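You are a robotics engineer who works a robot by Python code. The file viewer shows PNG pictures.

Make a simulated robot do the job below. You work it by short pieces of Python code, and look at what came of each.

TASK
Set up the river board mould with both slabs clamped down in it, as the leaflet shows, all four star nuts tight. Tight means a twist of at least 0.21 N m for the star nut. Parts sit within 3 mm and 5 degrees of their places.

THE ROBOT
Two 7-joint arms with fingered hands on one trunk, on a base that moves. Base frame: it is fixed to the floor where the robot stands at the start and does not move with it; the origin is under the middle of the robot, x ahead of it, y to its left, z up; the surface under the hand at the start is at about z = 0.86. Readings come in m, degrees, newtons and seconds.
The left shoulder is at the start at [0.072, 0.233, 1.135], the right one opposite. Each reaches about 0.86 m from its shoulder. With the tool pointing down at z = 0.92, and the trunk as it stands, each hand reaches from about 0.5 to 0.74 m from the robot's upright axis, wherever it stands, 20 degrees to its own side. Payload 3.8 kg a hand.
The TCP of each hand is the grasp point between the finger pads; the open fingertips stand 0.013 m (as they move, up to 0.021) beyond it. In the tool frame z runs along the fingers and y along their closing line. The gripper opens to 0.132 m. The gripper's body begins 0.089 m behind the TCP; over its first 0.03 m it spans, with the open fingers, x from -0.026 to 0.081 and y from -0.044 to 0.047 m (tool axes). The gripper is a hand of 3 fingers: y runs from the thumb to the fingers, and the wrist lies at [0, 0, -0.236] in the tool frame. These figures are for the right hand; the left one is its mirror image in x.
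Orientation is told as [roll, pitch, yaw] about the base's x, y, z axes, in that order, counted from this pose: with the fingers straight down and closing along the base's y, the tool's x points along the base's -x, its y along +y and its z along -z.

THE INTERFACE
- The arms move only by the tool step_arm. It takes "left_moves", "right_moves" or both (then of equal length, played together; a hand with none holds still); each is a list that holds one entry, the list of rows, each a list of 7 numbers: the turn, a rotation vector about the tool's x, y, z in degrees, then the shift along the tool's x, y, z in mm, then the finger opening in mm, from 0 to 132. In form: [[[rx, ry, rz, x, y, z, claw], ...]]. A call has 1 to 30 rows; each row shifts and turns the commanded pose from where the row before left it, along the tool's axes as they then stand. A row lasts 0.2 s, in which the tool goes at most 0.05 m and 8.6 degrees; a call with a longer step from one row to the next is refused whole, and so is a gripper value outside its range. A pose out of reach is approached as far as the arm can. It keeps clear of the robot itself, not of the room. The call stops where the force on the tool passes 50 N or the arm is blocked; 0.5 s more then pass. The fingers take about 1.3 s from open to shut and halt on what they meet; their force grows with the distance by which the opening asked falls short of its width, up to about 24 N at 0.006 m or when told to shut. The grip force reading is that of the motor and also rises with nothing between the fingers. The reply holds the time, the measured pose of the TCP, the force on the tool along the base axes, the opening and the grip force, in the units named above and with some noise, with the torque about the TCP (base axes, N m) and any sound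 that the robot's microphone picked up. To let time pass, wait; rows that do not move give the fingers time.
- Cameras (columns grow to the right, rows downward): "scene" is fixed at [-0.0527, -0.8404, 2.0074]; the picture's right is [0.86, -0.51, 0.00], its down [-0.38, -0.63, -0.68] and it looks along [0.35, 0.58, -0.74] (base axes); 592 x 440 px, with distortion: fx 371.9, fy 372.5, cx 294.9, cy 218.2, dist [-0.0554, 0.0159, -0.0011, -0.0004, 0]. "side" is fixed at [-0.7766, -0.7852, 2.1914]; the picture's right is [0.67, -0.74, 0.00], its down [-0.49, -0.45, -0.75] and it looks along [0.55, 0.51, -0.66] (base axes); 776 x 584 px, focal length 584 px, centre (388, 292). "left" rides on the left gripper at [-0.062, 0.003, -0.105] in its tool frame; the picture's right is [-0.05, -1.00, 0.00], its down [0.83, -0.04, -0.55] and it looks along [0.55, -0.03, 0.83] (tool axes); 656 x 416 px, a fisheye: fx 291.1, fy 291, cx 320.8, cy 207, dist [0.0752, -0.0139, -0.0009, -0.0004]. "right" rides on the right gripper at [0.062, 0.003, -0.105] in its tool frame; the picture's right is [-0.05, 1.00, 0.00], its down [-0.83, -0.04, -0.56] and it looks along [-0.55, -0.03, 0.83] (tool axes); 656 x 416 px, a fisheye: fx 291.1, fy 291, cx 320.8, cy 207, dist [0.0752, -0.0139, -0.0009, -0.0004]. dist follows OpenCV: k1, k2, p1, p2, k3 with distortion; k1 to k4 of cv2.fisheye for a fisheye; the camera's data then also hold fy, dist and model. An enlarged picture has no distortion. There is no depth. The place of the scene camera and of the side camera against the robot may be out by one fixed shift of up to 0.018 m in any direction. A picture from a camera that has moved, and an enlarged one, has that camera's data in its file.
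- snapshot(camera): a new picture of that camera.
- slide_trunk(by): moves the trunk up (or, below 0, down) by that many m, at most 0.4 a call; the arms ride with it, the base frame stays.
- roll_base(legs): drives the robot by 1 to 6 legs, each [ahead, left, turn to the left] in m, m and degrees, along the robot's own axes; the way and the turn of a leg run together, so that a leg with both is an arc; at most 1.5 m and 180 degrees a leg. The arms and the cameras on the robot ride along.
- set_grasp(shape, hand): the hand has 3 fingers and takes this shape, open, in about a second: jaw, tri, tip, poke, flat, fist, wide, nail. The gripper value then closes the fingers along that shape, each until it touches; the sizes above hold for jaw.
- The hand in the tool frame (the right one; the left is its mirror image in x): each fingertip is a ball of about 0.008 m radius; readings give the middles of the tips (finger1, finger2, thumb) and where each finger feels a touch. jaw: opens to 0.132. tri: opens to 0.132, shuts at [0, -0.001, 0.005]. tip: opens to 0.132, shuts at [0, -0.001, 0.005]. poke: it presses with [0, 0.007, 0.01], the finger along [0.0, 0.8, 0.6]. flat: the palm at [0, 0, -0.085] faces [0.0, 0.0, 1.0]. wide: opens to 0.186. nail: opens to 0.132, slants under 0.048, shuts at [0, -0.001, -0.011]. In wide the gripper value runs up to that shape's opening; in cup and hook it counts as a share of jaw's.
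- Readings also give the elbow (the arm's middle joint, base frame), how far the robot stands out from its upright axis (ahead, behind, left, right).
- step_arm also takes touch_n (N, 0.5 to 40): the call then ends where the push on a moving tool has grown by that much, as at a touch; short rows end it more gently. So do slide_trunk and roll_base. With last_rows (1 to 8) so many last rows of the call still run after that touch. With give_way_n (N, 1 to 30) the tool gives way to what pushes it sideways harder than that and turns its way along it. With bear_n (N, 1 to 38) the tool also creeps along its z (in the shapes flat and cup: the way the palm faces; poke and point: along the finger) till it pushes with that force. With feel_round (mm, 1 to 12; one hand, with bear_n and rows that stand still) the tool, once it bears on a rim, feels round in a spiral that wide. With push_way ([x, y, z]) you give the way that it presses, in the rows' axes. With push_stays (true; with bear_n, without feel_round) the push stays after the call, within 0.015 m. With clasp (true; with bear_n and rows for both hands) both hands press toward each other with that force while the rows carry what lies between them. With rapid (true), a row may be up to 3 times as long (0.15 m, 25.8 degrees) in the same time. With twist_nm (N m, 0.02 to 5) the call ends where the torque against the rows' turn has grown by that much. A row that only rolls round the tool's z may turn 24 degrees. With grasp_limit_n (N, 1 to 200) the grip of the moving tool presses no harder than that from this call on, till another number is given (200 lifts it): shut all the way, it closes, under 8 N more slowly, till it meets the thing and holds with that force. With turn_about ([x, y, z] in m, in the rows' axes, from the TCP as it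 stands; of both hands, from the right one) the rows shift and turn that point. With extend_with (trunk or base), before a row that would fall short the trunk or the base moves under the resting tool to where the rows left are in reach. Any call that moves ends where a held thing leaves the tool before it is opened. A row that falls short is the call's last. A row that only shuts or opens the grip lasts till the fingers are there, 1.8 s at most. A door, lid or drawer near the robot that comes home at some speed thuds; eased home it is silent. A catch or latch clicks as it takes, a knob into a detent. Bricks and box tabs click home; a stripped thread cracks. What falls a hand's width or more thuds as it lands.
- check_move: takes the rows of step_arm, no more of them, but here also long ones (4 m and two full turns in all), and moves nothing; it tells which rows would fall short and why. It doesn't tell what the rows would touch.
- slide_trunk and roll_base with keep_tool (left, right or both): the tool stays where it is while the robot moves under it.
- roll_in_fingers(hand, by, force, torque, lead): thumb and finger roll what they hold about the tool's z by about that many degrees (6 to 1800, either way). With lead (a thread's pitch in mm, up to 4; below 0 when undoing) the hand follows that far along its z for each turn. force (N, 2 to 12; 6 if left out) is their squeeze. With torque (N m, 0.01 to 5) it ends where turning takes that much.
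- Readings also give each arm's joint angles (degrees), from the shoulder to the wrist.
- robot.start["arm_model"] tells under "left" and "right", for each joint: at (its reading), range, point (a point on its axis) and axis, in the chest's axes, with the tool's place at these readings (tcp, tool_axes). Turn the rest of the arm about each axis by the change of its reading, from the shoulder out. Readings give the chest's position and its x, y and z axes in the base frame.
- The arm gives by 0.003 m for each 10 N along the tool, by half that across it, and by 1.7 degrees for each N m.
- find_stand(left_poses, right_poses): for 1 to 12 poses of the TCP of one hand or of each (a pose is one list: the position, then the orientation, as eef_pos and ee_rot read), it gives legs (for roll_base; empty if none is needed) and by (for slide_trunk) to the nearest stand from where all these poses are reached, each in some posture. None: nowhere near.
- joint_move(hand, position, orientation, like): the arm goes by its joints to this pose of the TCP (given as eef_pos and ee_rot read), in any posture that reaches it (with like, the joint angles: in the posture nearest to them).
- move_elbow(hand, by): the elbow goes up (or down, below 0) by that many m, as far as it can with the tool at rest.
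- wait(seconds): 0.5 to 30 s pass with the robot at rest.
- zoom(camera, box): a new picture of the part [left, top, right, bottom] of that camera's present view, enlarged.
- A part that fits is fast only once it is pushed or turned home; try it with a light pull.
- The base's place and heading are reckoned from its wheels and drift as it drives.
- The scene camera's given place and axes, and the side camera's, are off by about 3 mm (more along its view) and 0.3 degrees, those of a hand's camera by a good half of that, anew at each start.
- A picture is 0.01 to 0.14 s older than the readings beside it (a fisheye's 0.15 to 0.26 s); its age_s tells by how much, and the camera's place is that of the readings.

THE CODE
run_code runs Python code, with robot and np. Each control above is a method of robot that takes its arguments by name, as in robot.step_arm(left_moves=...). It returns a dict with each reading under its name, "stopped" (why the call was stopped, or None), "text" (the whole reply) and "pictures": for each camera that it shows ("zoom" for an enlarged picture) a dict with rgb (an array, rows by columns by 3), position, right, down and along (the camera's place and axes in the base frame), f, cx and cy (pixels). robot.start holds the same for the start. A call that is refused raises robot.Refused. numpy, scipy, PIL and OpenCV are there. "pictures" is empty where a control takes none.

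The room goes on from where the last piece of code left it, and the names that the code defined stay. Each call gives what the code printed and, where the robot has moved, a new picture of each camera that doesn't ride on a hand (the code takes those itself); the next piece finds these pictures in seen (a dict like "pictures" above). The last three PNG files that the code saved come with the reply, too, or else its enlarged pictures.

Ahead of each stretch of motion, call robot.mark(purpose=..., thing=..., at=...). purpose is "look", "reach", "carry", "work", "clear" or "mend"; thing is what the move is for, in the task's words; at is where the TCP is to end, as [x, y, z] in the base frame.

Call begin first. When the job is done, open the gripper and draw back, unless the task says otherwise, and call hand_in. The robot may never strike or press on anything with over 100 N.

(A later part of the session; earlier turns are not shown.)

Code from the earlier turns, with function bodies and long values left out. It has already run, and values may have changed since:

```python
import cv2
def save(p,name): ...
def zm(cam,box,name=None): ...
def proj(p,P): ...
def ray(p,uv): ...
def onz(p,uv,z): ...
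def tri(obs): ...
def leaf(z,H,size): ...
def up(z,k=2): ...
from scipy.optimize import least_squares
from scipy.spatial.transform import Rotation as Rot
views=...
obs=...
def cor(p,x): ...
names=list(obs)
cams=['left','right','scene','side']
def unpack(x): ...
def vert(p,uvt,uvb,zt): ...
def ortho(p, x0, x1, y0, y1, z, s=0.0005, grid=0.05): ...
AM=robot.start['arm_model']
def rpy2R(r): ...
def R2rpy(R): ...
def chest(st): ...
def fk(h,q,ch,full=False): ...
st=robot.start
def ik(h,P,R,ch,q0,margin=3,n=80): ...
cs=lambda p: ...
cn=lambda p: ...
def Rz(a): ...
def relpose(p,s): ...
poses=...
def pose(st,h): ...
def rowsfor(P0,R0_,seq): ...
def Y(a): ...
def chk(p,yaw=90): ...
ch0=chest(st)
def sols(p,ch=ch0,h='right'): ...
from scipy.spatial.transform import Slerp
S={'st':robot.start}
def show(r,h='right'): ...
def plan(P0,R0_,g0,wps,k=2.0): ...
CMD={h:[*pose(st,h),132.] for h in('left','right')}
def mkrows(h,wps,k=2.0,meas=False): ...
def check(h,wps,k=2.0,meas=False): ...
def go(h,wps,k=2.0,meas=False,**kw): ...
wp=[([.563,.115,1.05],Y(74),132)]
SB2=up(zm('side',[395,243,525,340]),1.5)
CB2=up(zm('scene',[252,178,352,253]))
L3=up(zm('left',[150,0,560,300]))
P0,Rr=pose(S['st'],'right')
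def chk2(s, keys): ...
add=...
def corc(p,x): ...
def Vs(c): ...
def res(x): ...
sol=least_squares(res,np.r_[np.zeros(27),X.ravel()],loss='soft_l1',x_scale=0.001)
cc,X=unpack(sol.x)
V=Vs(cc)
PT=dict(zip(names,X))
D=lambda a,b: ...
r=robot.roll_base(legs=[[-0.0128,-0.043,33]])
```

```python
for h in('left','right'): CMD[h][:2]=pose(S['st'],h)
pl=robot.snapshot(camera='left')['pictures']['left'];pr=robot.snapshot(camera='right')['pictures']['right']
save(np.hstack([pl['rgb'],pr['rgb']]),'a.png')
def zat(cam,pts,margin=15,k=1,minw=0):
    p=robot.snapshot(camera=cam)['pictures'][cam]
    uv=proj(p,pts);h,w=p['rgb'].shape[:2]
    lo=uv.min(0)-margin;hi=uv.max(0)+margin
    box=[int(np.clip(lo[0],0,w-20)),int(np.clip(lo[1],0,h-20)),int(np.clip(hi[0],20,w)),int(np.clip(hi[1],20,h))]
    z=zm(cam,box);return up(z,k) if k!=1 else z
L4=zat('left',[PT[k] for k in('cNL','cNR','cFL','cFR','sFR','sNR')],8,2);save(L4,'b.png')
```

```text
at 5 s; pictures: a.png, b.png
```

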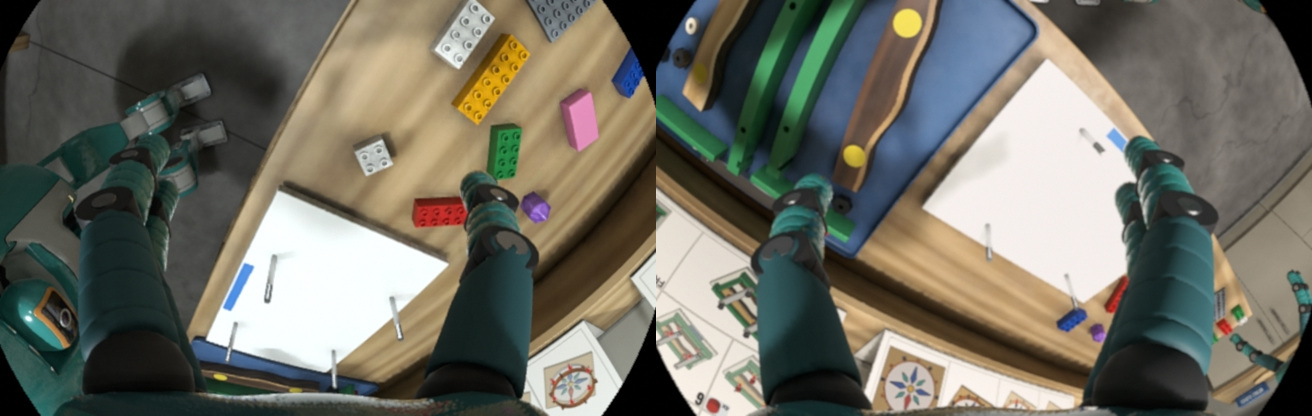

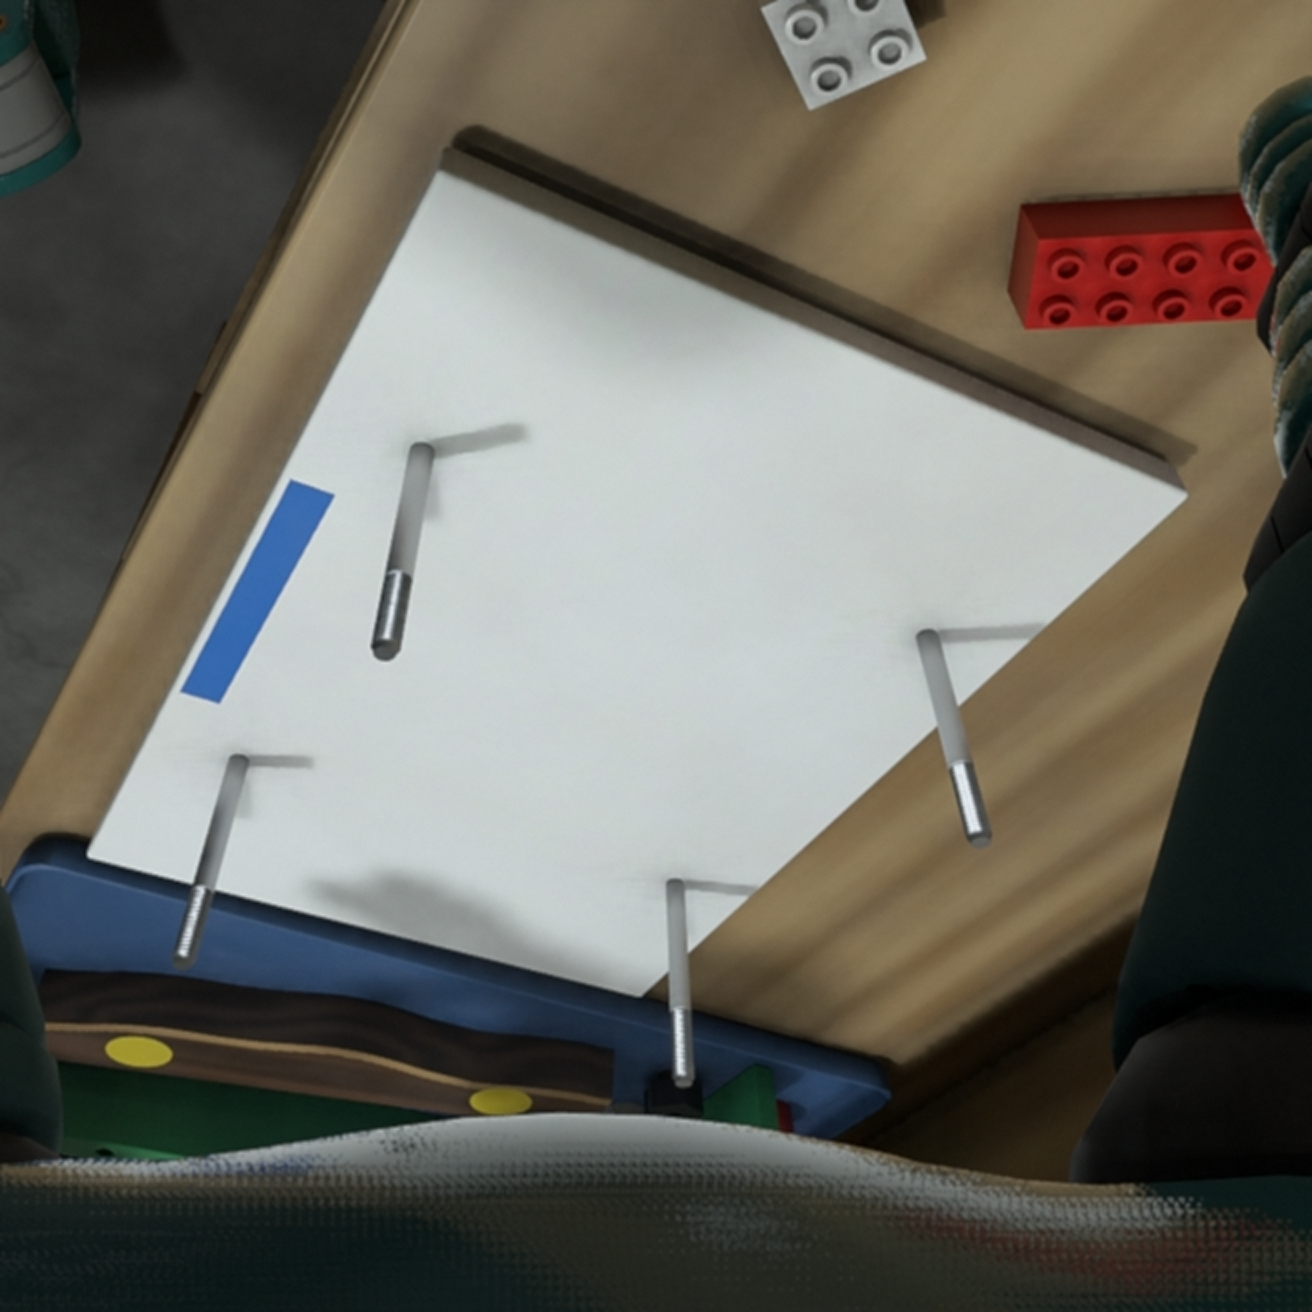

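```python
R5=zat('right',[PT[k] for k in('cNR','cFR','sFR','sNR','sFL')],10,2);save(R5,'a.png')
R6=zat('right',[PT[k] for k in('dn','df','af','bf','n1','lf')],10,2);save(R6,'b.png')
for nm,z,h in(('L4',L4,'left'),('R5',R5,'right'),('R6',R6,'right')):
    q=corc(z,cc[h]);print(nm,{k:tuple(int(a) for a in proj(q,PT[k])[0]) for k in PT if (0<proj(q,PT[k])[0]).all() and (proj(q,PT[k])[0]<1312).all()})
```

```text
L4 {'dn': (146, 1038), 'df': (507, 1089), 'an': (111, 1138), 'af': (447, 1198), 'bn': (161, 1191), 'bf': (469, 1249), 'ln': (90, 1201), 'lf': (361, 1267), 'w1': (629, 1114), 'w2': (262, 1257), 'w3': (140, 1239), 'n1': (678, 1102), 'n2': (335, 1290), 'n3': (36, 1241), 'bar1f': (237, 1293), 'bar2l': (754, 1157), 'bar2r': (590, 1270), 'cNL': (449, 153), 'cNR': (92, 845), 'cFL': (1197, 482), 'cFR': (646, 983), 'bl1': (341, 484), 'bl2': (225, 692), 'bl3': (186, 681), 'bl4': (296, 469), 'sNL': (394, 640), 'sNR': (189, 952), 'sFL': (988, 830), 'sFR': (691, 1069)}
R5 {'cNR': (795, 98), 'cFL': (949, 1230), 'cFR': (228, 794), 'bl1': (1294, 694), 'bl2': (1059, 465), 'bl3': (1101, 426), 'sNR': (1043, 551), 'sFL': (920, 1255), 'sFR': (520, 1022)}
R6 {'dn': (1250, 500), 'df': (1093, 977), 'an': (996, 329), 'af': (818, 865), 'bn': (747, 325), 'bf': (601, 845), 'lf': (249, 537), 'w1': (951, 1066), 'w2': (45, 221), 'n1': (1048, 1140), 'n2': (15, 404), 'bar2l': (874, 1184), 'bar2r': (392, 942)}
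at 5 s; pictures: a.png, b.png
```

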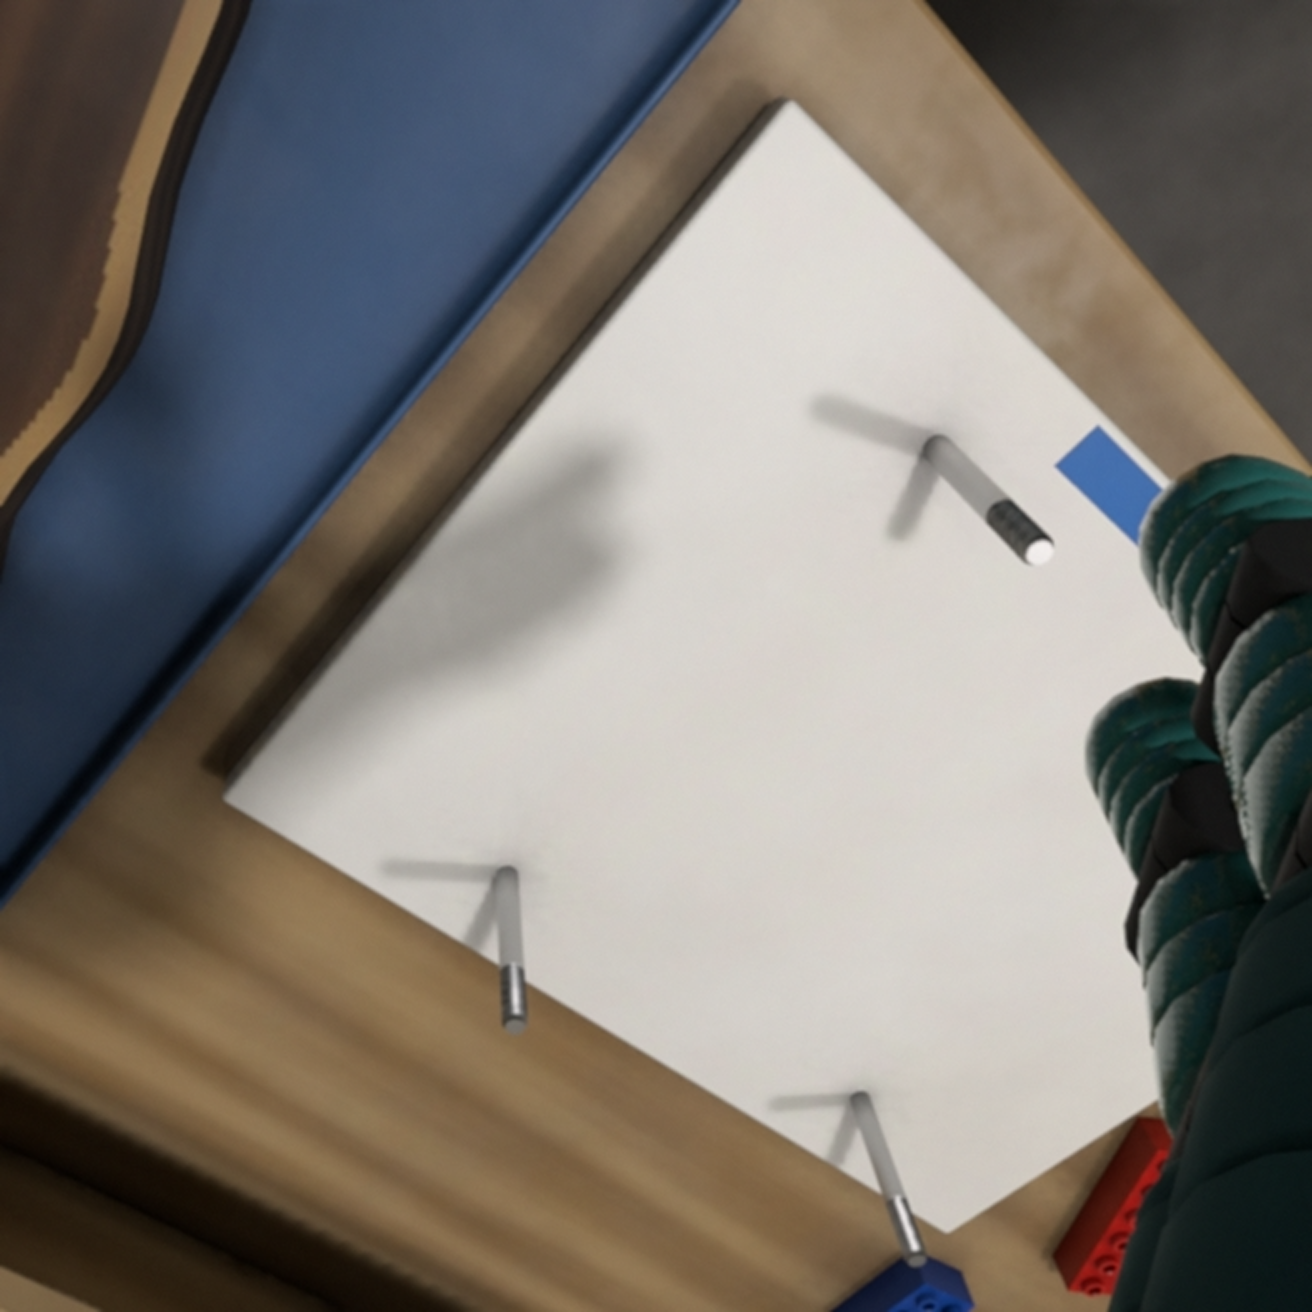

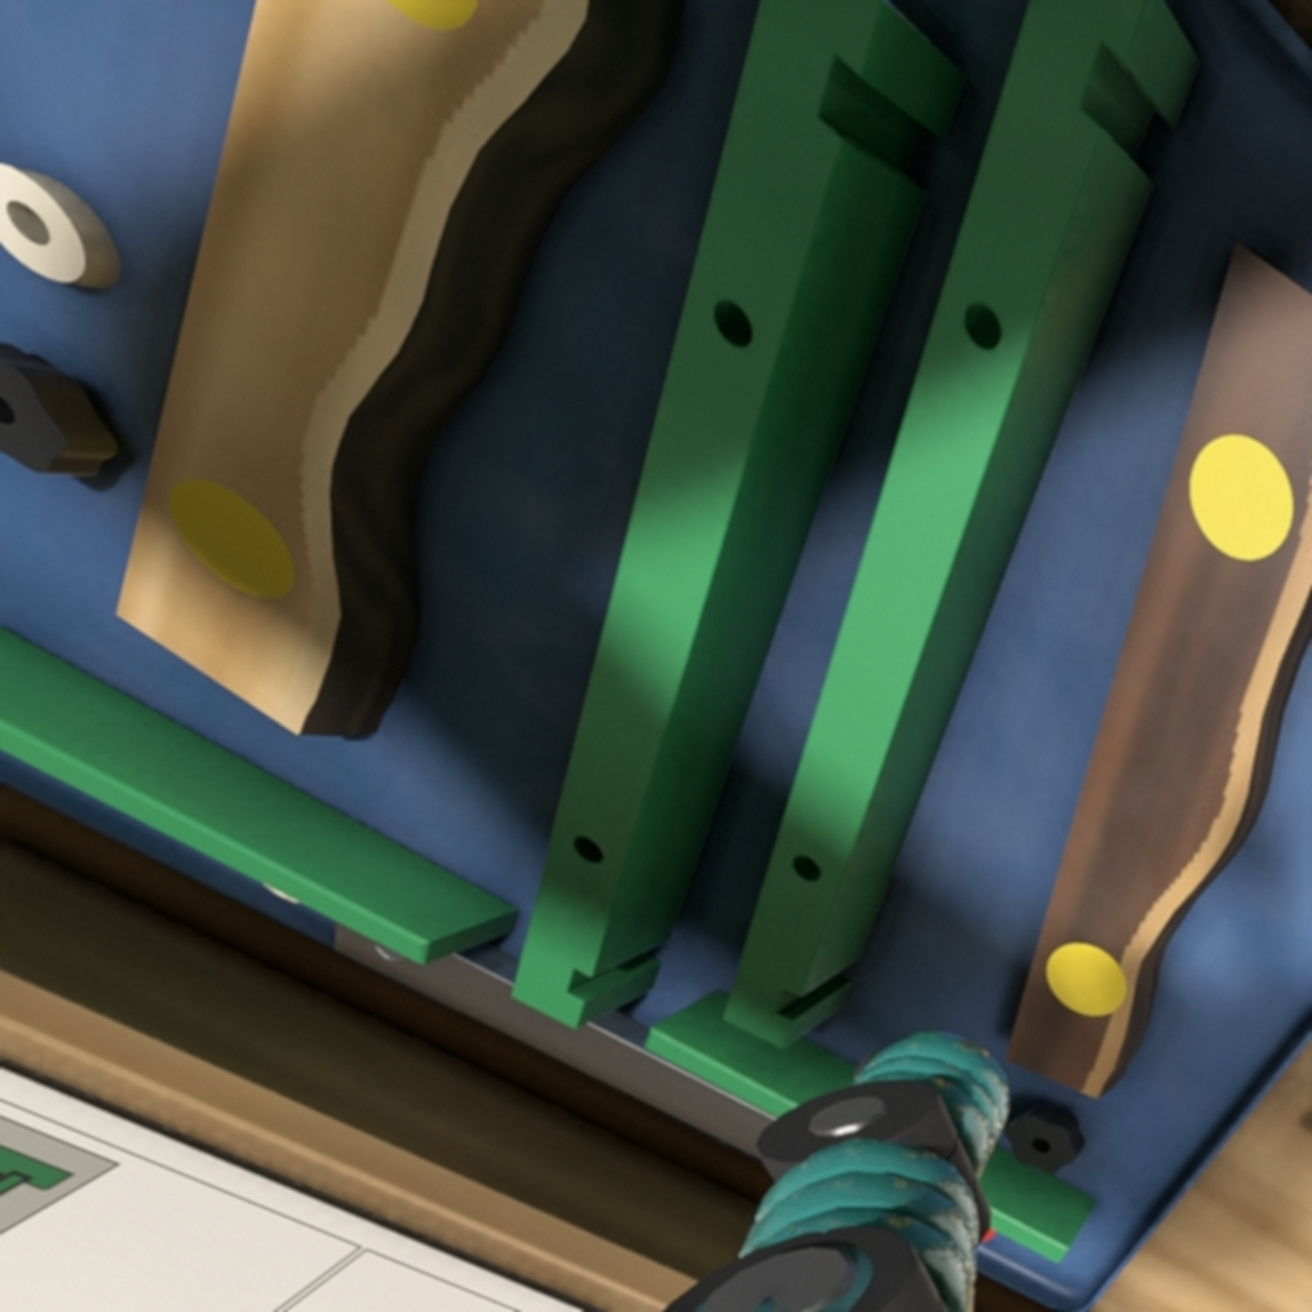

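```python
views.update({'L4':('left',L4),'R5':('right',R5),'R6':('right',R6)})
add={'sNL':{'L4':(386,653)},'sNR':{'L4':(183,962),'R5':(1040,551)},'sFL':{'L4':(980,841),'R5':(916,1259)},'sFR':{'L4':(683,1082),'R5':(515,1025)},
'cNL':{'L4':(440,168)},'cFL':{'L4':(1188,494),'R5':(948,1233)},'cNR':{'L4':(86,856),'R5':(792,98)},'cFR':{'L4':(641,997),'R5':(222,798)},
'bl1':{'L4':(334,495)},'bl2':{'L4':(219,703),'R5':(1055,465)},'bl3':{'L4':(180,692),'R5':(1098,425)},'bl4':{'L4':(290,479)},
'dn':{'L4':(139,1051),'R6':(1241,497)},'df':{'L4':(500,1101),'R6':(1086,978)},'an':{'R6':(982,326)},'af':{'R6':(807,867)},'bn':{'R6':(733,324)},'bf':{'R6':(588,849)},'lf':{'R6':(232,538)},'n1':{'R6':(1041,1145)},'w2':{'R6':(28,222)}}
for n in add: obs[n].update(add[n])
grp={'R1':0,'R2':0,'R3':0,'L1':1,'L2':1,'L3':2,'L4':3,'R5':4,'R6':4};oldg={0,1,2}
def drift(p,d):
    q=dict(p);R=Rz(np.degrees(d[2]));q['position']=R@p['position']+[d[0],d[1],0]
    for k in('right','down','along'):q[k]=R@p[k]
    return q
def BA(X0,x0=None):
    ng=max(grp.values())+1;n0=30+6*ng
    def mk(x):
        c={k:x[6*i:6*i+6].copy() for i,k in enumerate(cams)};c['scene'][:3]+=x[24:27];c['side'][:3]+=x[24:27]
        V={}
        for v,(cam,p) in views.items():
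            if cam in('left','right'):
                q=cor(corc(p,c[cam]),x[30+6*grp[v]:36+6*grp[v]])
                V[v]=drift(q,x[27:30]) if grp[v] in oldg else q
            else: V[v]=drift(cor(p,c[cam]),x[27:30])
        return c,V,dict(zip(names,x[n0:].reshape(-1,3)))
    byv={v:[n for n in names if v in obs[n]] for v in views}
    def res(x):
        c,V,D=mk(x);r=[]
        for v,ns in byv.items():
            if ns: r+=list(((proj(V[v],[D[n] for n in ns])-np.array([obs[n][v] for n in ns]))/0.8).ravel())
        for i,k in enumerate(cams):
            s=(0.0015,0.003) if i<2 else (0.003,0.005)
            r+=list(x[6*i:6*i+3]/s[0])+list(x[6*i+3:6*i+6]/s[1])
        r+=list(x[24:27]/0.01)+list(x[27:30]/0.006)
        for g in range(ng): r+=list(x[30+6*g:33+6*g]/0.0008)+list(x[33+6*g:36+6*g]/0.0015)
        for a,b in [('sNL','sNR'),('sFL','sFR'),('sNL','sFL'),('dn','lf'),('an','bf'),('cNL','cFR'),('cNR','cFL'),('df','ln')]: r.append((D[a][2]-D[b][2])/0.0003)
        for a,b,d in [('sNL','sNR',.18),('sFL','sFR',.18),('sNL','sFL',.19),('sNR','sFR',.19),('an','af',.18),('bn','bf',.18),('dn','df',.18),('ln','lf',.18)]: r.append((np.linalg.norm(D[a]-D[b])-d)/0.0003)
        return np.array(r)
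    sol=least_squares(res,np.r_[np.zeros(n0),X0.ravel()],loss='soft_l1',x_scale=0.001,max_nfev=40)
    return sol.x,mk(sol.x)
xb,(cc,V,PT)=BA(np.array([PT[n] for n in names]))
print(cc,'\ndrift',xb[27:30],'\n',xb[30:60].reshape(-1,6)*1000)
for n in names: print(n,PT[n],'%.1f'%max(np.abs(proj(V[v],PT[n])[0]-uv).max() for v,uv in obs[n].items()),end=' | ')
print();print(D('sNL','sNR'),D('sFL','sFR'),D('sNL','sFL'),D('sNR','sFR'),D('an','af'),D('bn','bf'),D('dn','df'),D('ln','lf'),D('bar1n','bar1f'),D('cNL','cNR'),D('cNL','cFL'),D('bl1','bl2'))
```

```text
{'left': array([ 0.0012,  0.0029,  0.0002, -0.0017, -0.0014,  0.0035]), 'right': array([ 0.0011,  0.0006,  0.0023,  0.0015,  0.0009, -0.0005]), 'scene': array([-0.0052,  0.001 ,  0.0047,  0.0028, -0.0004,  0.0026]), 'side': array([-0.0102, -0.0019,  0.013 ,  0.0041,  0.0006, -0.0003])} 
drift [ 0.0013 -0.001   0.0001] 
 [[ 0.2245  0.0795  0.5473  0.0368 -0.1742  1.0216]
 [-0.394  -0.237  -0.7441 -0.2069 -1.2753  0.264 ]
 [ 0.203   0.1358  0.3893 -5.454   3.1572 -4.6742]
 [-0.0467 -0.1882  0.4048  0.6949 -0.6649  0.5504]
 [ 0.0243  0.2068 -1.1509 -0.2028  0.503  -0.6737]]
dn [ 0.3961 -0.2729  0.8857] 0.8 | df [ 0.5761 -0.268   0.8859] 1.7 | an [ 0.3945 -0.3428  0.9039] 0.6 | af [ 0.5733 -0.3628  0.9038] 0.6 | bn [ 0.4277 -0.4005  0.9038] 1.4 | bf [ 0.605  -0.4302  0.9039] 0.7 | ln [ 0.3938 -0.487   0.8858] 0.2 | lf [ 0.5653 -0.5422  0.8857] 0.5 | p1 [ 0.3083 -0.4277  0.8797] 0.4 | p2 [ 0.3118 -0.476   0.8786] 1.2 | p3 [ 0.2784 -0.594   0.8791] 0.4 | w1 [ 0.6599 -0.3132  0.8718] 1.2 | w2 [ 0.5101 -0.5938  0.8716] 1.3 | w3 [ 0.4314 -0.5857  0.8719] 0.6 | n1 [ 0.6685 -0.2626  0.8827] 0.7 | n2 [ 0.5613 -0.6     0.8826] 0.3 | n3 [ 0.3706 -0.5708  0.8826] 1.1 | n4 [ 0.5685 -0.6569  0.8815] 0.8 | bar1n [ 0.3174 -0.6085  0.8779]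 0.8 | bar1f [ 0.5044 -0.6433  0.8779] 0.2 | bar2l [ 0.7408 -0.3291  0.8772] 0.2 | bar2r [ 0.7086 -0.5181  0.8805] 0.3 | cNL [0.4022 0.2474 0.8797] 0.7 | cNR [ 0.3522 -0.1186  0.8801] 1.7 | cFL [0.6585 0.2125 0.8801] 0.7 | cFR [ 0.6092 -0.1532  0.8798] 2.9 | bl1 [0.4024 0.1213 0.8813] 1.1 | bl2 [0.3863 0.0029 0.8812] 1.0 | bl3 [0.372  0.0047 0.8813] 1.5 | bl4 [0.388  0.1234 0.8811] 0.9 | sNL [0.4236 0.1492 0.9554] 1.7 | sNR [ 0.3993 -0.0292  0.9551] 1.2 | sFL [0.6118 0.1234 0.9553] 1.5 | sFR [ 0.5876 -0.0549  0.9553] 0.9 | 
180.0 179.9 189.9 190.1 180.0 179.8 180.1 180.1 190.2 369.4 258.7 119.5
at 5 s; pictures: none, as the robot has not moved
```

```python
MC=np.mean([PT[k] for k in('sNL','sNR','sFL','sFR')],0)
uu=(PT['sNL']-PT['sNR']+PT['sFL']-PT['sFR']);vv=(PT['sFL']-PT['sNL']+PT['sFR']-PT['sNR'])
MY=(np.degrees(np.arctan2(uu[1],uu[0]))-90+np.degrees(np.arctan2(vv[1],vv[0])))/2
print(MC,MY)
def M(v,u,z): return np.r_[(Rz(MY)@[v,u,0])[:2]+MC[:2],z]
cA=(PT['an']+PT['af'])/2;hA=np.degrees(np.arctan2(*(PT['af']-PT['an'])[1::-1]));print(cA,hA)
gA=np.r_[cA[:2],.893]
wp=[(gA+[0,0,.075],Y(hA),36),(gA,Y(hA),36,20)]
wp2=[(gA+[0,0,.07],Y(hA),0),(M(.06,-.2,1.02),Y(50),0),(M(.095,0,1.0),Y(MY+90),0),(M(.095,0,.909),Y(MY+90),0)]
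print(check('right',wp));print(check('right',wp+wp2))
```

```text
[0.5056 0.0471 0.9552] -7.757906871502705
[ 0.4839 -0.3528  0.9038] -6.367201266526675
(12, 'every row is in reach')
(29, 'right hand would fall short: row 26, 27 (row 26: joint 2 at its end (1 is at the shoulder); short by 0.004 m and 1.0 degrees; another posture of the arm reaches the last pose; with extend_with the robot looks for a place from which the rows are in reach)')
at 5 s; pictures: scene, side
```

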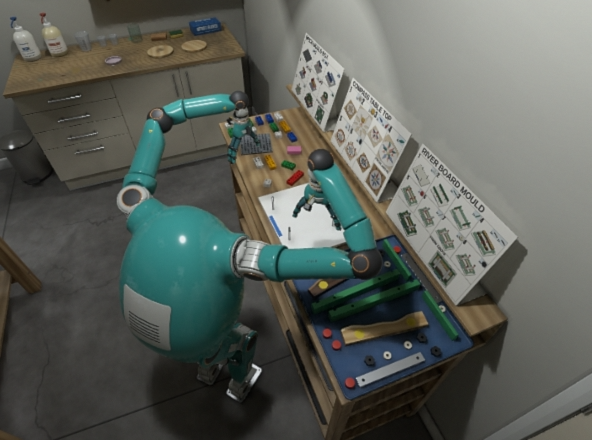

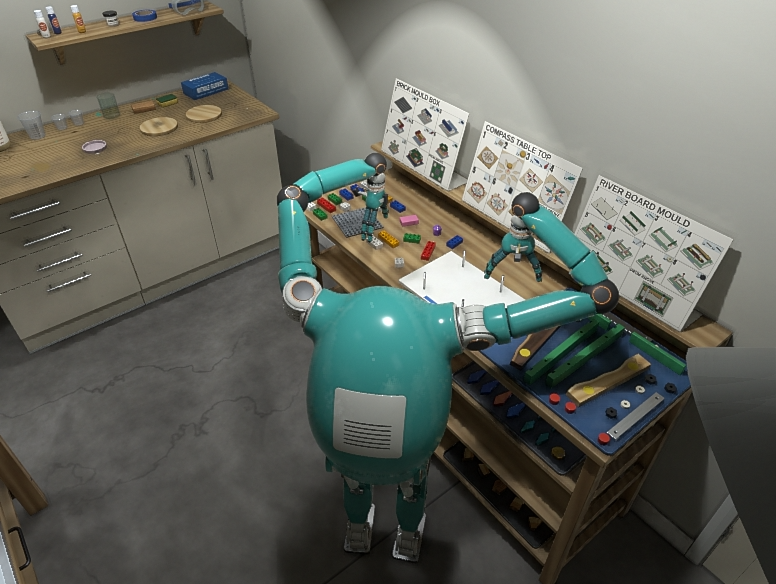

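```python
ch=chest(S['st'])
def swivel(h,P,R,ch,q0,dz,n=60):
    # walk the null space till the elbow is at height dz
    q,e=ik(h,P,R,ch,q0,margin=1)
    for i in range(n):
        p,r,pts,axs=fk(h,q,ch,True);J=np.r_[np.cross(axs,p-pts).T,axs.T];nv=np.linalg.svd(J)[2][-1]
        de=(np.cross(axs[:3],pts[3]-pts[:3]).T@nv[:3])[2];er=dz-pts[3][2]
        if abs(er)<.002:break
        q,e=ik(h,P,R,ch,q+nv*np.clip(np.degrees(er/de),-5,5),margin=1)
    return q,e,fk(h,q,ch,True)[2][3]
def sim(q,P,R,wps,every=3):
    seq=plan(P,R,0,[(w[0],w[1],0,20,4) for w in wps])
    for i,(p,r,g) in enumerate(seq):
        q,e=ik('right',p,r,ch,q,margin=1,n=15)
        if i%every==0 or i==len(seq)-1: print('   ',p.round(2),q.round(0),fk('right',q,ch,True)[2][3].round(2),'' if e<1e-3 else 'ERR %.3f'%e)
    return q
Pa=gA+[0,0,.075]
for ez in(1.09,1.13):
    q,e,el=swivel('right',Pa,Y(hA),ch,[0,80,20,120,-85,100,140],ez);print(q.round(0),e,el)
    sim(q,Pa,Y(hA),[(gA,Y(hA))]+wp2,5)
```

```text
[-28.  74.  71. 122. -83. 112. 143.] 0.00019266577511191203 [ 0.2734 -0.5317  1.09  ]
    [ 0.48 -0.35  0.96] [-28.  73.  70. 122. -84. 111. 143.] [ 0.27 -0.53  1.09] 
    [ 0.48 -0.35  0.92] [-29.  70.  62. 124. -90. 105. 141.] [ 0.26 -0.53  1.07] 
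    [ 0.49 -0.32  0.97] [-26.  79.  67. 122. -81. 110. 139.] [ 0.3  -0.52  1.11] 
    [ 0.51 -0.25  0.99] [-22.  93.  62. 119. -76. 104. 129.] [ 0.35 -0.49  1.15] 
    [ 0.53 -0.18  1.01] [-20. 107.  57. 114. -70.  96. 114.] [ 0.39 -0.44  1.21] 
    [ 0.56 -0.1   1.01] [-25. 125.  55. 103. -63.  85.  98.] [ 0.42 -0.37  1.26] 
    [ 0.59 -0.01  1.  ] [-34. 144.  58.  87. -56.  79.  80.] [ 0.44 -0.27  1.28] 
    [0.6  0.03 0.95] [-56. 146.  79.  83. -69.  79.  78.] [ 0.47 -0.25  1.22] ERR 0.011
    [0.6  0.03 0.91] [-65. 146.  86.  85. -75.  78.  80.] [ 0.48 -0.25  1.2 ] ERR 0.014
[-40.  76.  76. 122. -81. 104. 142.] 9.556017038117205e-07 [ 0.2605 -0.5366  1.1282]
    [ 0.48 -0.35  0.96] [-40.  76.  75. 122. -81. 103. 142.] [ 0.26 -0.54  1.13] 
    [ 0.48 -0.35  0.92] [-41.  74.  66. 124. -86.  96. 141.] [ 0.25 -0.54  1.12] 
    [ 0.49 -0.32  0.97] [-39.  82.  74. 122. -79. 102. 137.] [ 0.29 -0.53  1.14] 
    [ 0.51 -0.25  0.99] [-35.  94.  72. 119. -74.  99. 127.] [ 0.34 -0.49  1.17] 
    [ 0.53 -0.18  1.01] [-34. 108.  70. 113. -70.  95. 114.] [ 0.39 -0.44  1.21] 
    [ 0.56 -0.1   1.01] [-37. 124.  69. 103. -66.  88.  99.] [ 0.42 -0.37  1.25] 
    [ 0.59 -0.01  1.  ] [-43. 141.  70.  87. -63.  84.  83.] [ 0.45 -0.28  1.26] 
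    [0.6  0.03 0.95] [-65. 146.  93.  83. -76.  85.  80.] [ 0.48 -0.25  1.2 ] ERR 0.021
    [0.6  0.03 0.91] [-65. 146.  86.  85. -75.  78.  80.] [ 0.48 -0.25  1.2 ] ERR 0.014
at 5 s; pictures: none, as the robot has not moved
```

```python
for ez in(1.15,1.2,1.25):
    q,e,el=swivel('right',Pa,Y(hA),ch,[115,135,-70,122,-80,100,140],ez);print(q.round(0),e,el)
    if ez==1.2:
        q=sim(q,Pa,Y(hA),[(gA,Y(hA))]+wp2,6)
        cB=(PT['bn']+PT['bf'])/2
        q=sim(q,wp2[-1][0],wp2[-1][1],[(M(.095,0,1.0),Y(82)),([.516,-.414,.97],Y(170)),([.516,-.414,.89],Y(170)),([.5,-.41,.97],Y(170)),(M(-.095,0,1.0),Y(82)),(M(-.095,0,.91),Y(82))],8)
```

```text
[ 131.  145. -100.  125.  -81.  100.  137.] 0.000212257435611799 [ 0.2418 -0.5195  1.15  ]
[113. 144. -92. 125. -75.  89. 134.] 3.0369898143756646e-05 [ 0.2318 -0.5137  1.2   ]
    [ 0.48 -0.35  0.96] [113. 144. -92. 126. -76.  88. 134.] [ 0.23 -0.51  1.2 ] 
    [ 0.48 -0.35  0.94] [112. 144. -98. 127. -79.  83. 135.] [ 0.23 -0.51  1.2 ] 
    [ 0.5  -0.29  0.98] [115. 134. -89. 126. -73.  91. 128.] [ 0.29 -0.5   1.2 ] 
    [ 0.52 -0.21  1.  ] [119. 119. -86. 123. -71.  93. 118.] [ 0.36 -0.46  1.21] 
    [ 0.55 -0.12  1.02] [120. 101. -84. 114. -70.  93. 106.] [ 0.43 -0.39  1.23] 
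    [ 0.59 -0.01  1.  ] [119.  81. -84.  98. -73.  92.  91.] [ 0.49 -0.29  1.22] 
    [0.6  0.03 0.93] [112.  72. -87.  92. -78.  83.  85.] [ 0.51 -0.25  1.19] 
    [0.6  0.03 0.91] [111.  71. -87.  93. -79.  81.  85.] [ 0.51 -0.25  1.19] 
    [0.6  0.03 0.91] [111.  72. -87.  93. -78.  82.  85.] [ 0.51 -0.25  1.19] 
    [ 0.59 -0.03  1.  ] [117.  85. -83. 101. -73.  91.  70.] [ 0.48 -0.31  1.22] 
    [ 0.56 -0.19  0.98] [112. 112. -84. 116. -73.  89.  26.] [ 0.39 -0.44  1.22] 
    [ 0.53 -0.35  0.97] [111. 136. -90. 117. -74.  88. -30.] [ 0.27 -0.5   1.21] 
    [ 0.51 -0.41  0.9 ] [ 111.  143. -105.  115.  -80.   77.  -54.] [ 0.24 -0.51  1.2 ] 
    [ 0.48 -0.32  0.98] [110. 141. -87. 128. -72.  88. -20.] [ 0.25 -0.51  1.21] 
    [ 0.45 -0.17  0.99] [110. 116. -75. 137. -68.  88.  45.] [ 0.37 -0.45  1.22] 
    [ 0.42 -0.01  1.  ] [117.  82. -73. 129. -69.  90. 102.] [ 0.48 -0.3   1.22] 
    [0.41 0.06 0.92] [112.  67. -81. 125. -81.  82. 123.] [ 0.51 -0.22  1.19] 
    [0.41 0.06 0.91] [112.  67. -81. 125. -82.  81. 123.] [ 0.51 -0.22  1.19] 
[ 95. 145. -82. 125. -69.  79. 131.] 4.765575610961276e-05 [ 0.2261 -0.4975  1.25  ]
at 5 s; pictures: none, as the robot has not moved
```

```python
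AX={h:np.array(AM[h]['axis'])/np.linalg.norm(AM[h]['axis'],axis=1)[:,None] for h in AM};PTS={h:np.array(AM[h]['point']) for h in AM}
KK={h:[np.array([[0,-a[2],a[1]],[a[2],0,-a[0]],[-a[1],a[0],0]]) for a in AX[h]] for h in AM}
def fk(h,q,ch,full=False):
    m=AM[h];R=np.eye(3);t=np.zeros(3);pts=np.zeros((7,3));axs=np.zeros((7,3))
    for i in range(7):
        p=PTS[h][i];pts[i]=R@p+t;axs[i]=R@AX[h][i];th=np.radians(q[i]-m['at'][i]);K=KK[h][i]
        Ri=np.eye(3)+np.sin(th)*K+(1-np.cos(th))*K@K
        t=R@(p-Ri@p)+t;R=R@Ri
    P=R@np.array(m['tcp'])+t;RR=R@np.array(m['tool_axes']).T;c,C=ch
    return (C@P+c,C@RR,pts@C.T+c,axs@C.T) if full else (C@P+c,C@RR)
def chs(s): return (Rz(s[2])@ch0[0]+[s[0],s[1],0],Rz(s[2])@ch0[1])
def simq(q,P,R,wps,ch):
    seq=plan(P,R,0,[(w[0],w[1],0,30,6) for w in wps]);worst=0
    for p,r,g in seq:
        q,e=ik('right',p,r,ch,q,margin=1,n=12);worst=max(worst,e)
    return q,worst,e
job=[('railA',[.484,-.353,.893],-6),('far',M(.095,0,.909),82),('railB',[.516,-.415,.893],170),('near',M(-.095,0,.909),82),('E1',[.58,-.30,.89],80),('EL',M(0,.149,.91),172),('ER',M(0,-.149,.91),172),
('light',[.48,-.51,.88],-18),('lp',M(.04,0,.9),82),('dark',[.486,-.27,.88],181),('dp',M(-.04,0,.9),82),
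('p1',[.308,-.428,.875],90),('pNR',M(-.06,-.09,.915),150),('p2',[.312,-.476,.875],90),('pFL',M(.06,.09,.915),150),('p3',[.278,-.594,.875],90),('pNL',M(-.06,.09,.915),150),
('bar1',[.41,-.626,.875],169),('bL',M(0,.09,.93),172),('w2',[.51,-.594,.872],90),('sFL',M(.095,.09,.95),150),('w3',[.431,-.586,.872],90),('sNL',M(-.095,.09,.95),150),('n4',[.5685,-.657,.875],90),('sFR',M(.095,-.09,.95),150),('n3',[.37,-.571,.875],90),('sNR',M(-.095,-.09,.95),150)]
for s in [(-.0015,-.0466,33),(.06,-.01,15)]:
    c_=chs(s);print(s)
    q,e,el=swivel('right',Pa,Y(hA),c_,[115,135,-70,122,-80,100,140],1.2);P,R=Pa,Y(hA);y0=hA
    for nm,p,y in job:
        p=np.array(p);zt=1.0
        w=[(np.r_[P[:2],.95 if P[1]<-.2 else zt],R),((np.r_[P[:2],zt]+np.r_[p[:2],zt])/2+[.03,0,0],Y((y+y0)/2)),(np.r_[p[:2],.95 if p[1]<-.2 else zt],Y(y)),(p,Y(y))]
        q,wo,e=simq(q,P,R,w,c_);P,R,y0=p,Y(y),y
        print('  ',nm,q.round(0).astype(int),'%.2f'%fk('right',q,c_,True)[2][3][2],'' if wo<1e-3 else 'worst %.3f end %.3f'%(wo,e))
```

```text
(-0.0015, -0.0466, 33)
   railA [ 112  141 -106  127  -83   76  136] 1.20 
   far [112  71 -90  92 -78  80  85] 1.19 
   railB [ 110  141 -108  114  -80   75  -54] 1.20 
   near [113  66 -84 124 -82  80 122] 1.20 
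   E1 [101 120 -96 111 -77  71  52] 1.22 
   EL [113  44 -82  77 -82  86   7] 1.16 
   ER [103  99 -81 130 -81  78   5] 1.20 
   light [ 60 142 -97 106 -47  46 100] 1.31 worst 0.018 end 0.000
   lp [100  70 -72 103 -86  87  96] 1.15 worst 0.016 end 0.000
   dark [ 86 128 -85 133 -80  63 -35] 1.24 
   dp [ 99  68 -70 116 -87  88 112] 1.15 
   p1 [  15  146  -92  143   76    8 -131] 1.35 worst 0.132 end 0.052
   pNR [-16 146  34 126 -60  52  29] 1.32 worst 0.298 end 0.000
   p2 [-43  30  76 136 -98 109  12] 1.02 
   pFL [-65 146  91  90 -78  73  22] 1.20 worst 0.120 end 0.088
   p3 [-55  29  75 115 -96  97 -12] 1.08 worst 0.087 end 0.000
   pNL [-63 146  92 104 -80  73  42] 1.21 worst 0.104 end 0.104
   bar1 [-53  53  68  93 -92  90 -88] 1.11 worst 0.103 end 0.000
   bL [-54 146  82  92 -73  73  10] 1.23 worst 0.123 end 0.123
   w2 [-46  69  61  82 -89  87  -3] 1.12 worst 0.121 end 0.000
   sFL [-65 146  97  77 -80  82  19] 1.20 worst 0.129 end 0.129
   w3 [-59  58  66  99 -87  82  -1] 1.15 worst 0.128 end 0.000
   sNL [-47 146  79 106 -70  69  46] 1.26 worst 0.124 end 0.124
   n4 [-35  85  45  48 -81  85 -22] 1.13 worst 0.123 end 0.000
   sFR [-52 135  73  94 -69  79   8] 1.23 
   n3 [-46  42  74 111 -98 101  -1] 1.06 
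   sNR [-49 134  82 129 -72  77  44] 1.24 
(0.06, -0.01, 15)
   railA [ 119  123 -109  129  -84   75  139] 1.20 
   far [120  51 -94  90 -75  77  85] 1.20 
   railB [ 108  123 -101  116  -80   73  -52] 1.21 
   near [126  47 -92 122 -78  72 122] 1.23 
   E1 [110 102 -98 112 -80  73  56] 1.21 
   EL [121  25 -86  74 -78  82   7] 1.18 
   ER [111  79 -85 130 -82  79   8] 1.20 
   light [ 105  132 -106  109  -78   70  118] 1.21 
   lp [113  51 -84 102 -82  81  97] 1.18 
   dark [ 93 109 -81 134 -85  71 -30] 1.21 
   dp [115  49 -84 115 -83  80 112] 1.18 
   p1 [-65  59  69 143 -90  78  25] 1.17 worst 0.016 end 0.004
   pNR [-48 146  78 126 -75  68  37] 1.25 worst 0.030 end 0.030
   p2 [-48  51  67 136 -94  96  15] 1.08 worst 0.028 end 0.000
   pFL [-65 146  99  96 -84  74  33] 1.20 worst 0.247 end 0.247
   p3 [-59  49  69 116 -90  86 -10] 1.13 worst 0.246 end 0.000
   pNL [-49 146  84 111 -78  64  48] 1.25 worst 0.244 end 0.244
   bar1 [-44  70  61  94 -91  89 -87] 1.12 worst 0.243 end 0.000
   bL [-59 146  96 103 -81  72  18] 1.22 worst 0.237 end 0.237
   w2 [-65  95  61  82 -71  70  -5] 1.20 worst 0.236 end 0.000
   sFL [-52 146  85  91 -75  70  26] 1.24 worst 0.242 end 0.242
   w3 [-53  76  61  99 -85  80   0] 1.16 worst 0.242 end 0.000
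   sNL [-43 146  84 114 -73  64  51] 1.27 worst 0.242 end 0.242
   n4 [-65 116  40  47 -41  70 -30] 1.19 worst 0.241 end 0.000
   sFR [-65 146  96  96 -77  84  11] 1.20 worst 0.042 end 0.042
   n3 [-62  67  66 111 -85  78   1] 1.17 worst 0.042 end 0.000
   sNR [-55 146  94 130 -74  77  44] 1.24 worst 0.032 end 0.032
at 5 s; pictures: none, as the robot has not moved
```

```python
Pa=gA+[0,0,.085]
qa,e,el=swivel('right',Pa,Y(hA),ch,[115,135,-70,122,-80,100,140],1.21);print(qa,e)
q0=np.array(S['st']['right_joint angles'])
for t in np.linspace(0,1,6):
    p,r,pts,_=fk('right',q0+(qa-q0)*t,ch,True);print(p.round(3),R2rpy(r).round(0),pts[3].round(2))
```

```text
[109.6898 144.097  -88.0229 124.8364 -72.8652  89.1607 133.8036] 7.04065331449309e-05
[ 0.422 -0.173  1.121] [-0. -0. 33.] [ 0.4  -0.43  1.21]
[ 0.449 -0.179  1.107] [-6.  0. 28.] [ 0.38 -0.43  1.25]
[ 0.476 -0.209  1.093] [-9. -1. 20.] [ 0.35 -0.45  1.27]
[ 0.495 -0.258  1.073] [-10.  -3.  11.] [ 0.31 -0.47  1.27]
[ 0.499 -0.313  1.037] [-6. -3.  1.] [ 0.27 -0.49  1.25]
[ 0.484 -0.353  0.978] [-0. -0. -6.] [ 0.23 -0.51  1.21]
at 5 s; pictures: none, as the robot has not moved
```

```python
def jm(h,P,R,like):
    r=robot.joint_move(hand=h,position=[float(a) for a in P],orientation=[float(a) for a in R2rpy(R)],like=[float(a) for a in like]);show(r,h)
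    CMD[h][:2]=[np.array(P,float),R];return r
robot.mark(purpose='reach',thing='first long rail',at=list(gA))
r=jm('right',Pa,Y(hA),qa)
wp=[(gA+[0,0,.035],Y(hA),36,10),(gA,Y(hA),36,15)]
print(check('right',wp+wp2))
```

```text
t=9.0 stop: None | pos [0.4839, -0.3533, 0.9783] rot [0.1, 0.1, -6.3] F [-0.6, -0.6, 0.2] M [0.03, -0.01, 0.02] w 0.1318 gf 0.1 
   q [108.5, 144.1, -87.9, 124.5, -72.7, 88.3, 133.2] elb [0.2291, -0.5107, 1.2133]
(26, 'every row is in reach')
at 9 s; pictures: scene, side
```

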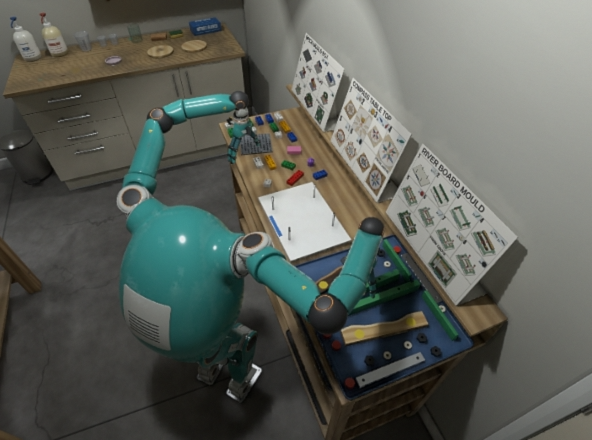

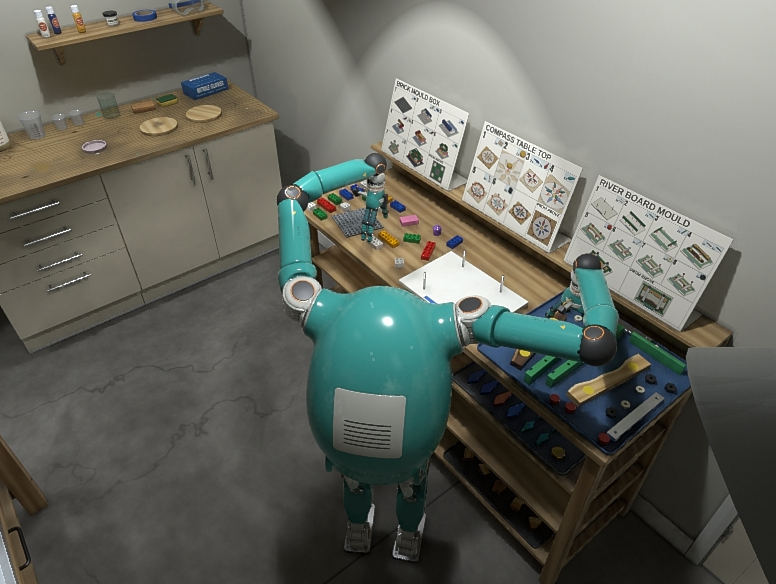

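```python
r=robot.wait(seconds=0.5);S['st']=r
pr=robot.snapshot(camera='right')['pictures']['right']
R7=zat('right',[PT[k] for k in('df','af','bf','n1','bar2l','bar2r')]+[[.66,-.6,1.016],[.7,-.25,1.016]],10,2)
def over(p,pts,col=(255,0,0),r=4):
    im=p['rgb'].copy()
    for u in proj(p,pts):
        if np.isfinite(u).all() and abs(u).max()<5000: cv2.drawMarker(im,(int(round(u[0])),int(round(u[1]))),col,cv2.MARKER_CROSS,r*3,1)
    return im
save(over(corc(R7,cc['right']),list(PT.values())),'a.png');save(over(corc(pr,cc['right']),list(PT.values())),'b.png')
```

```text
at 10 s; pictures: scene, side, a.png, b.png
```

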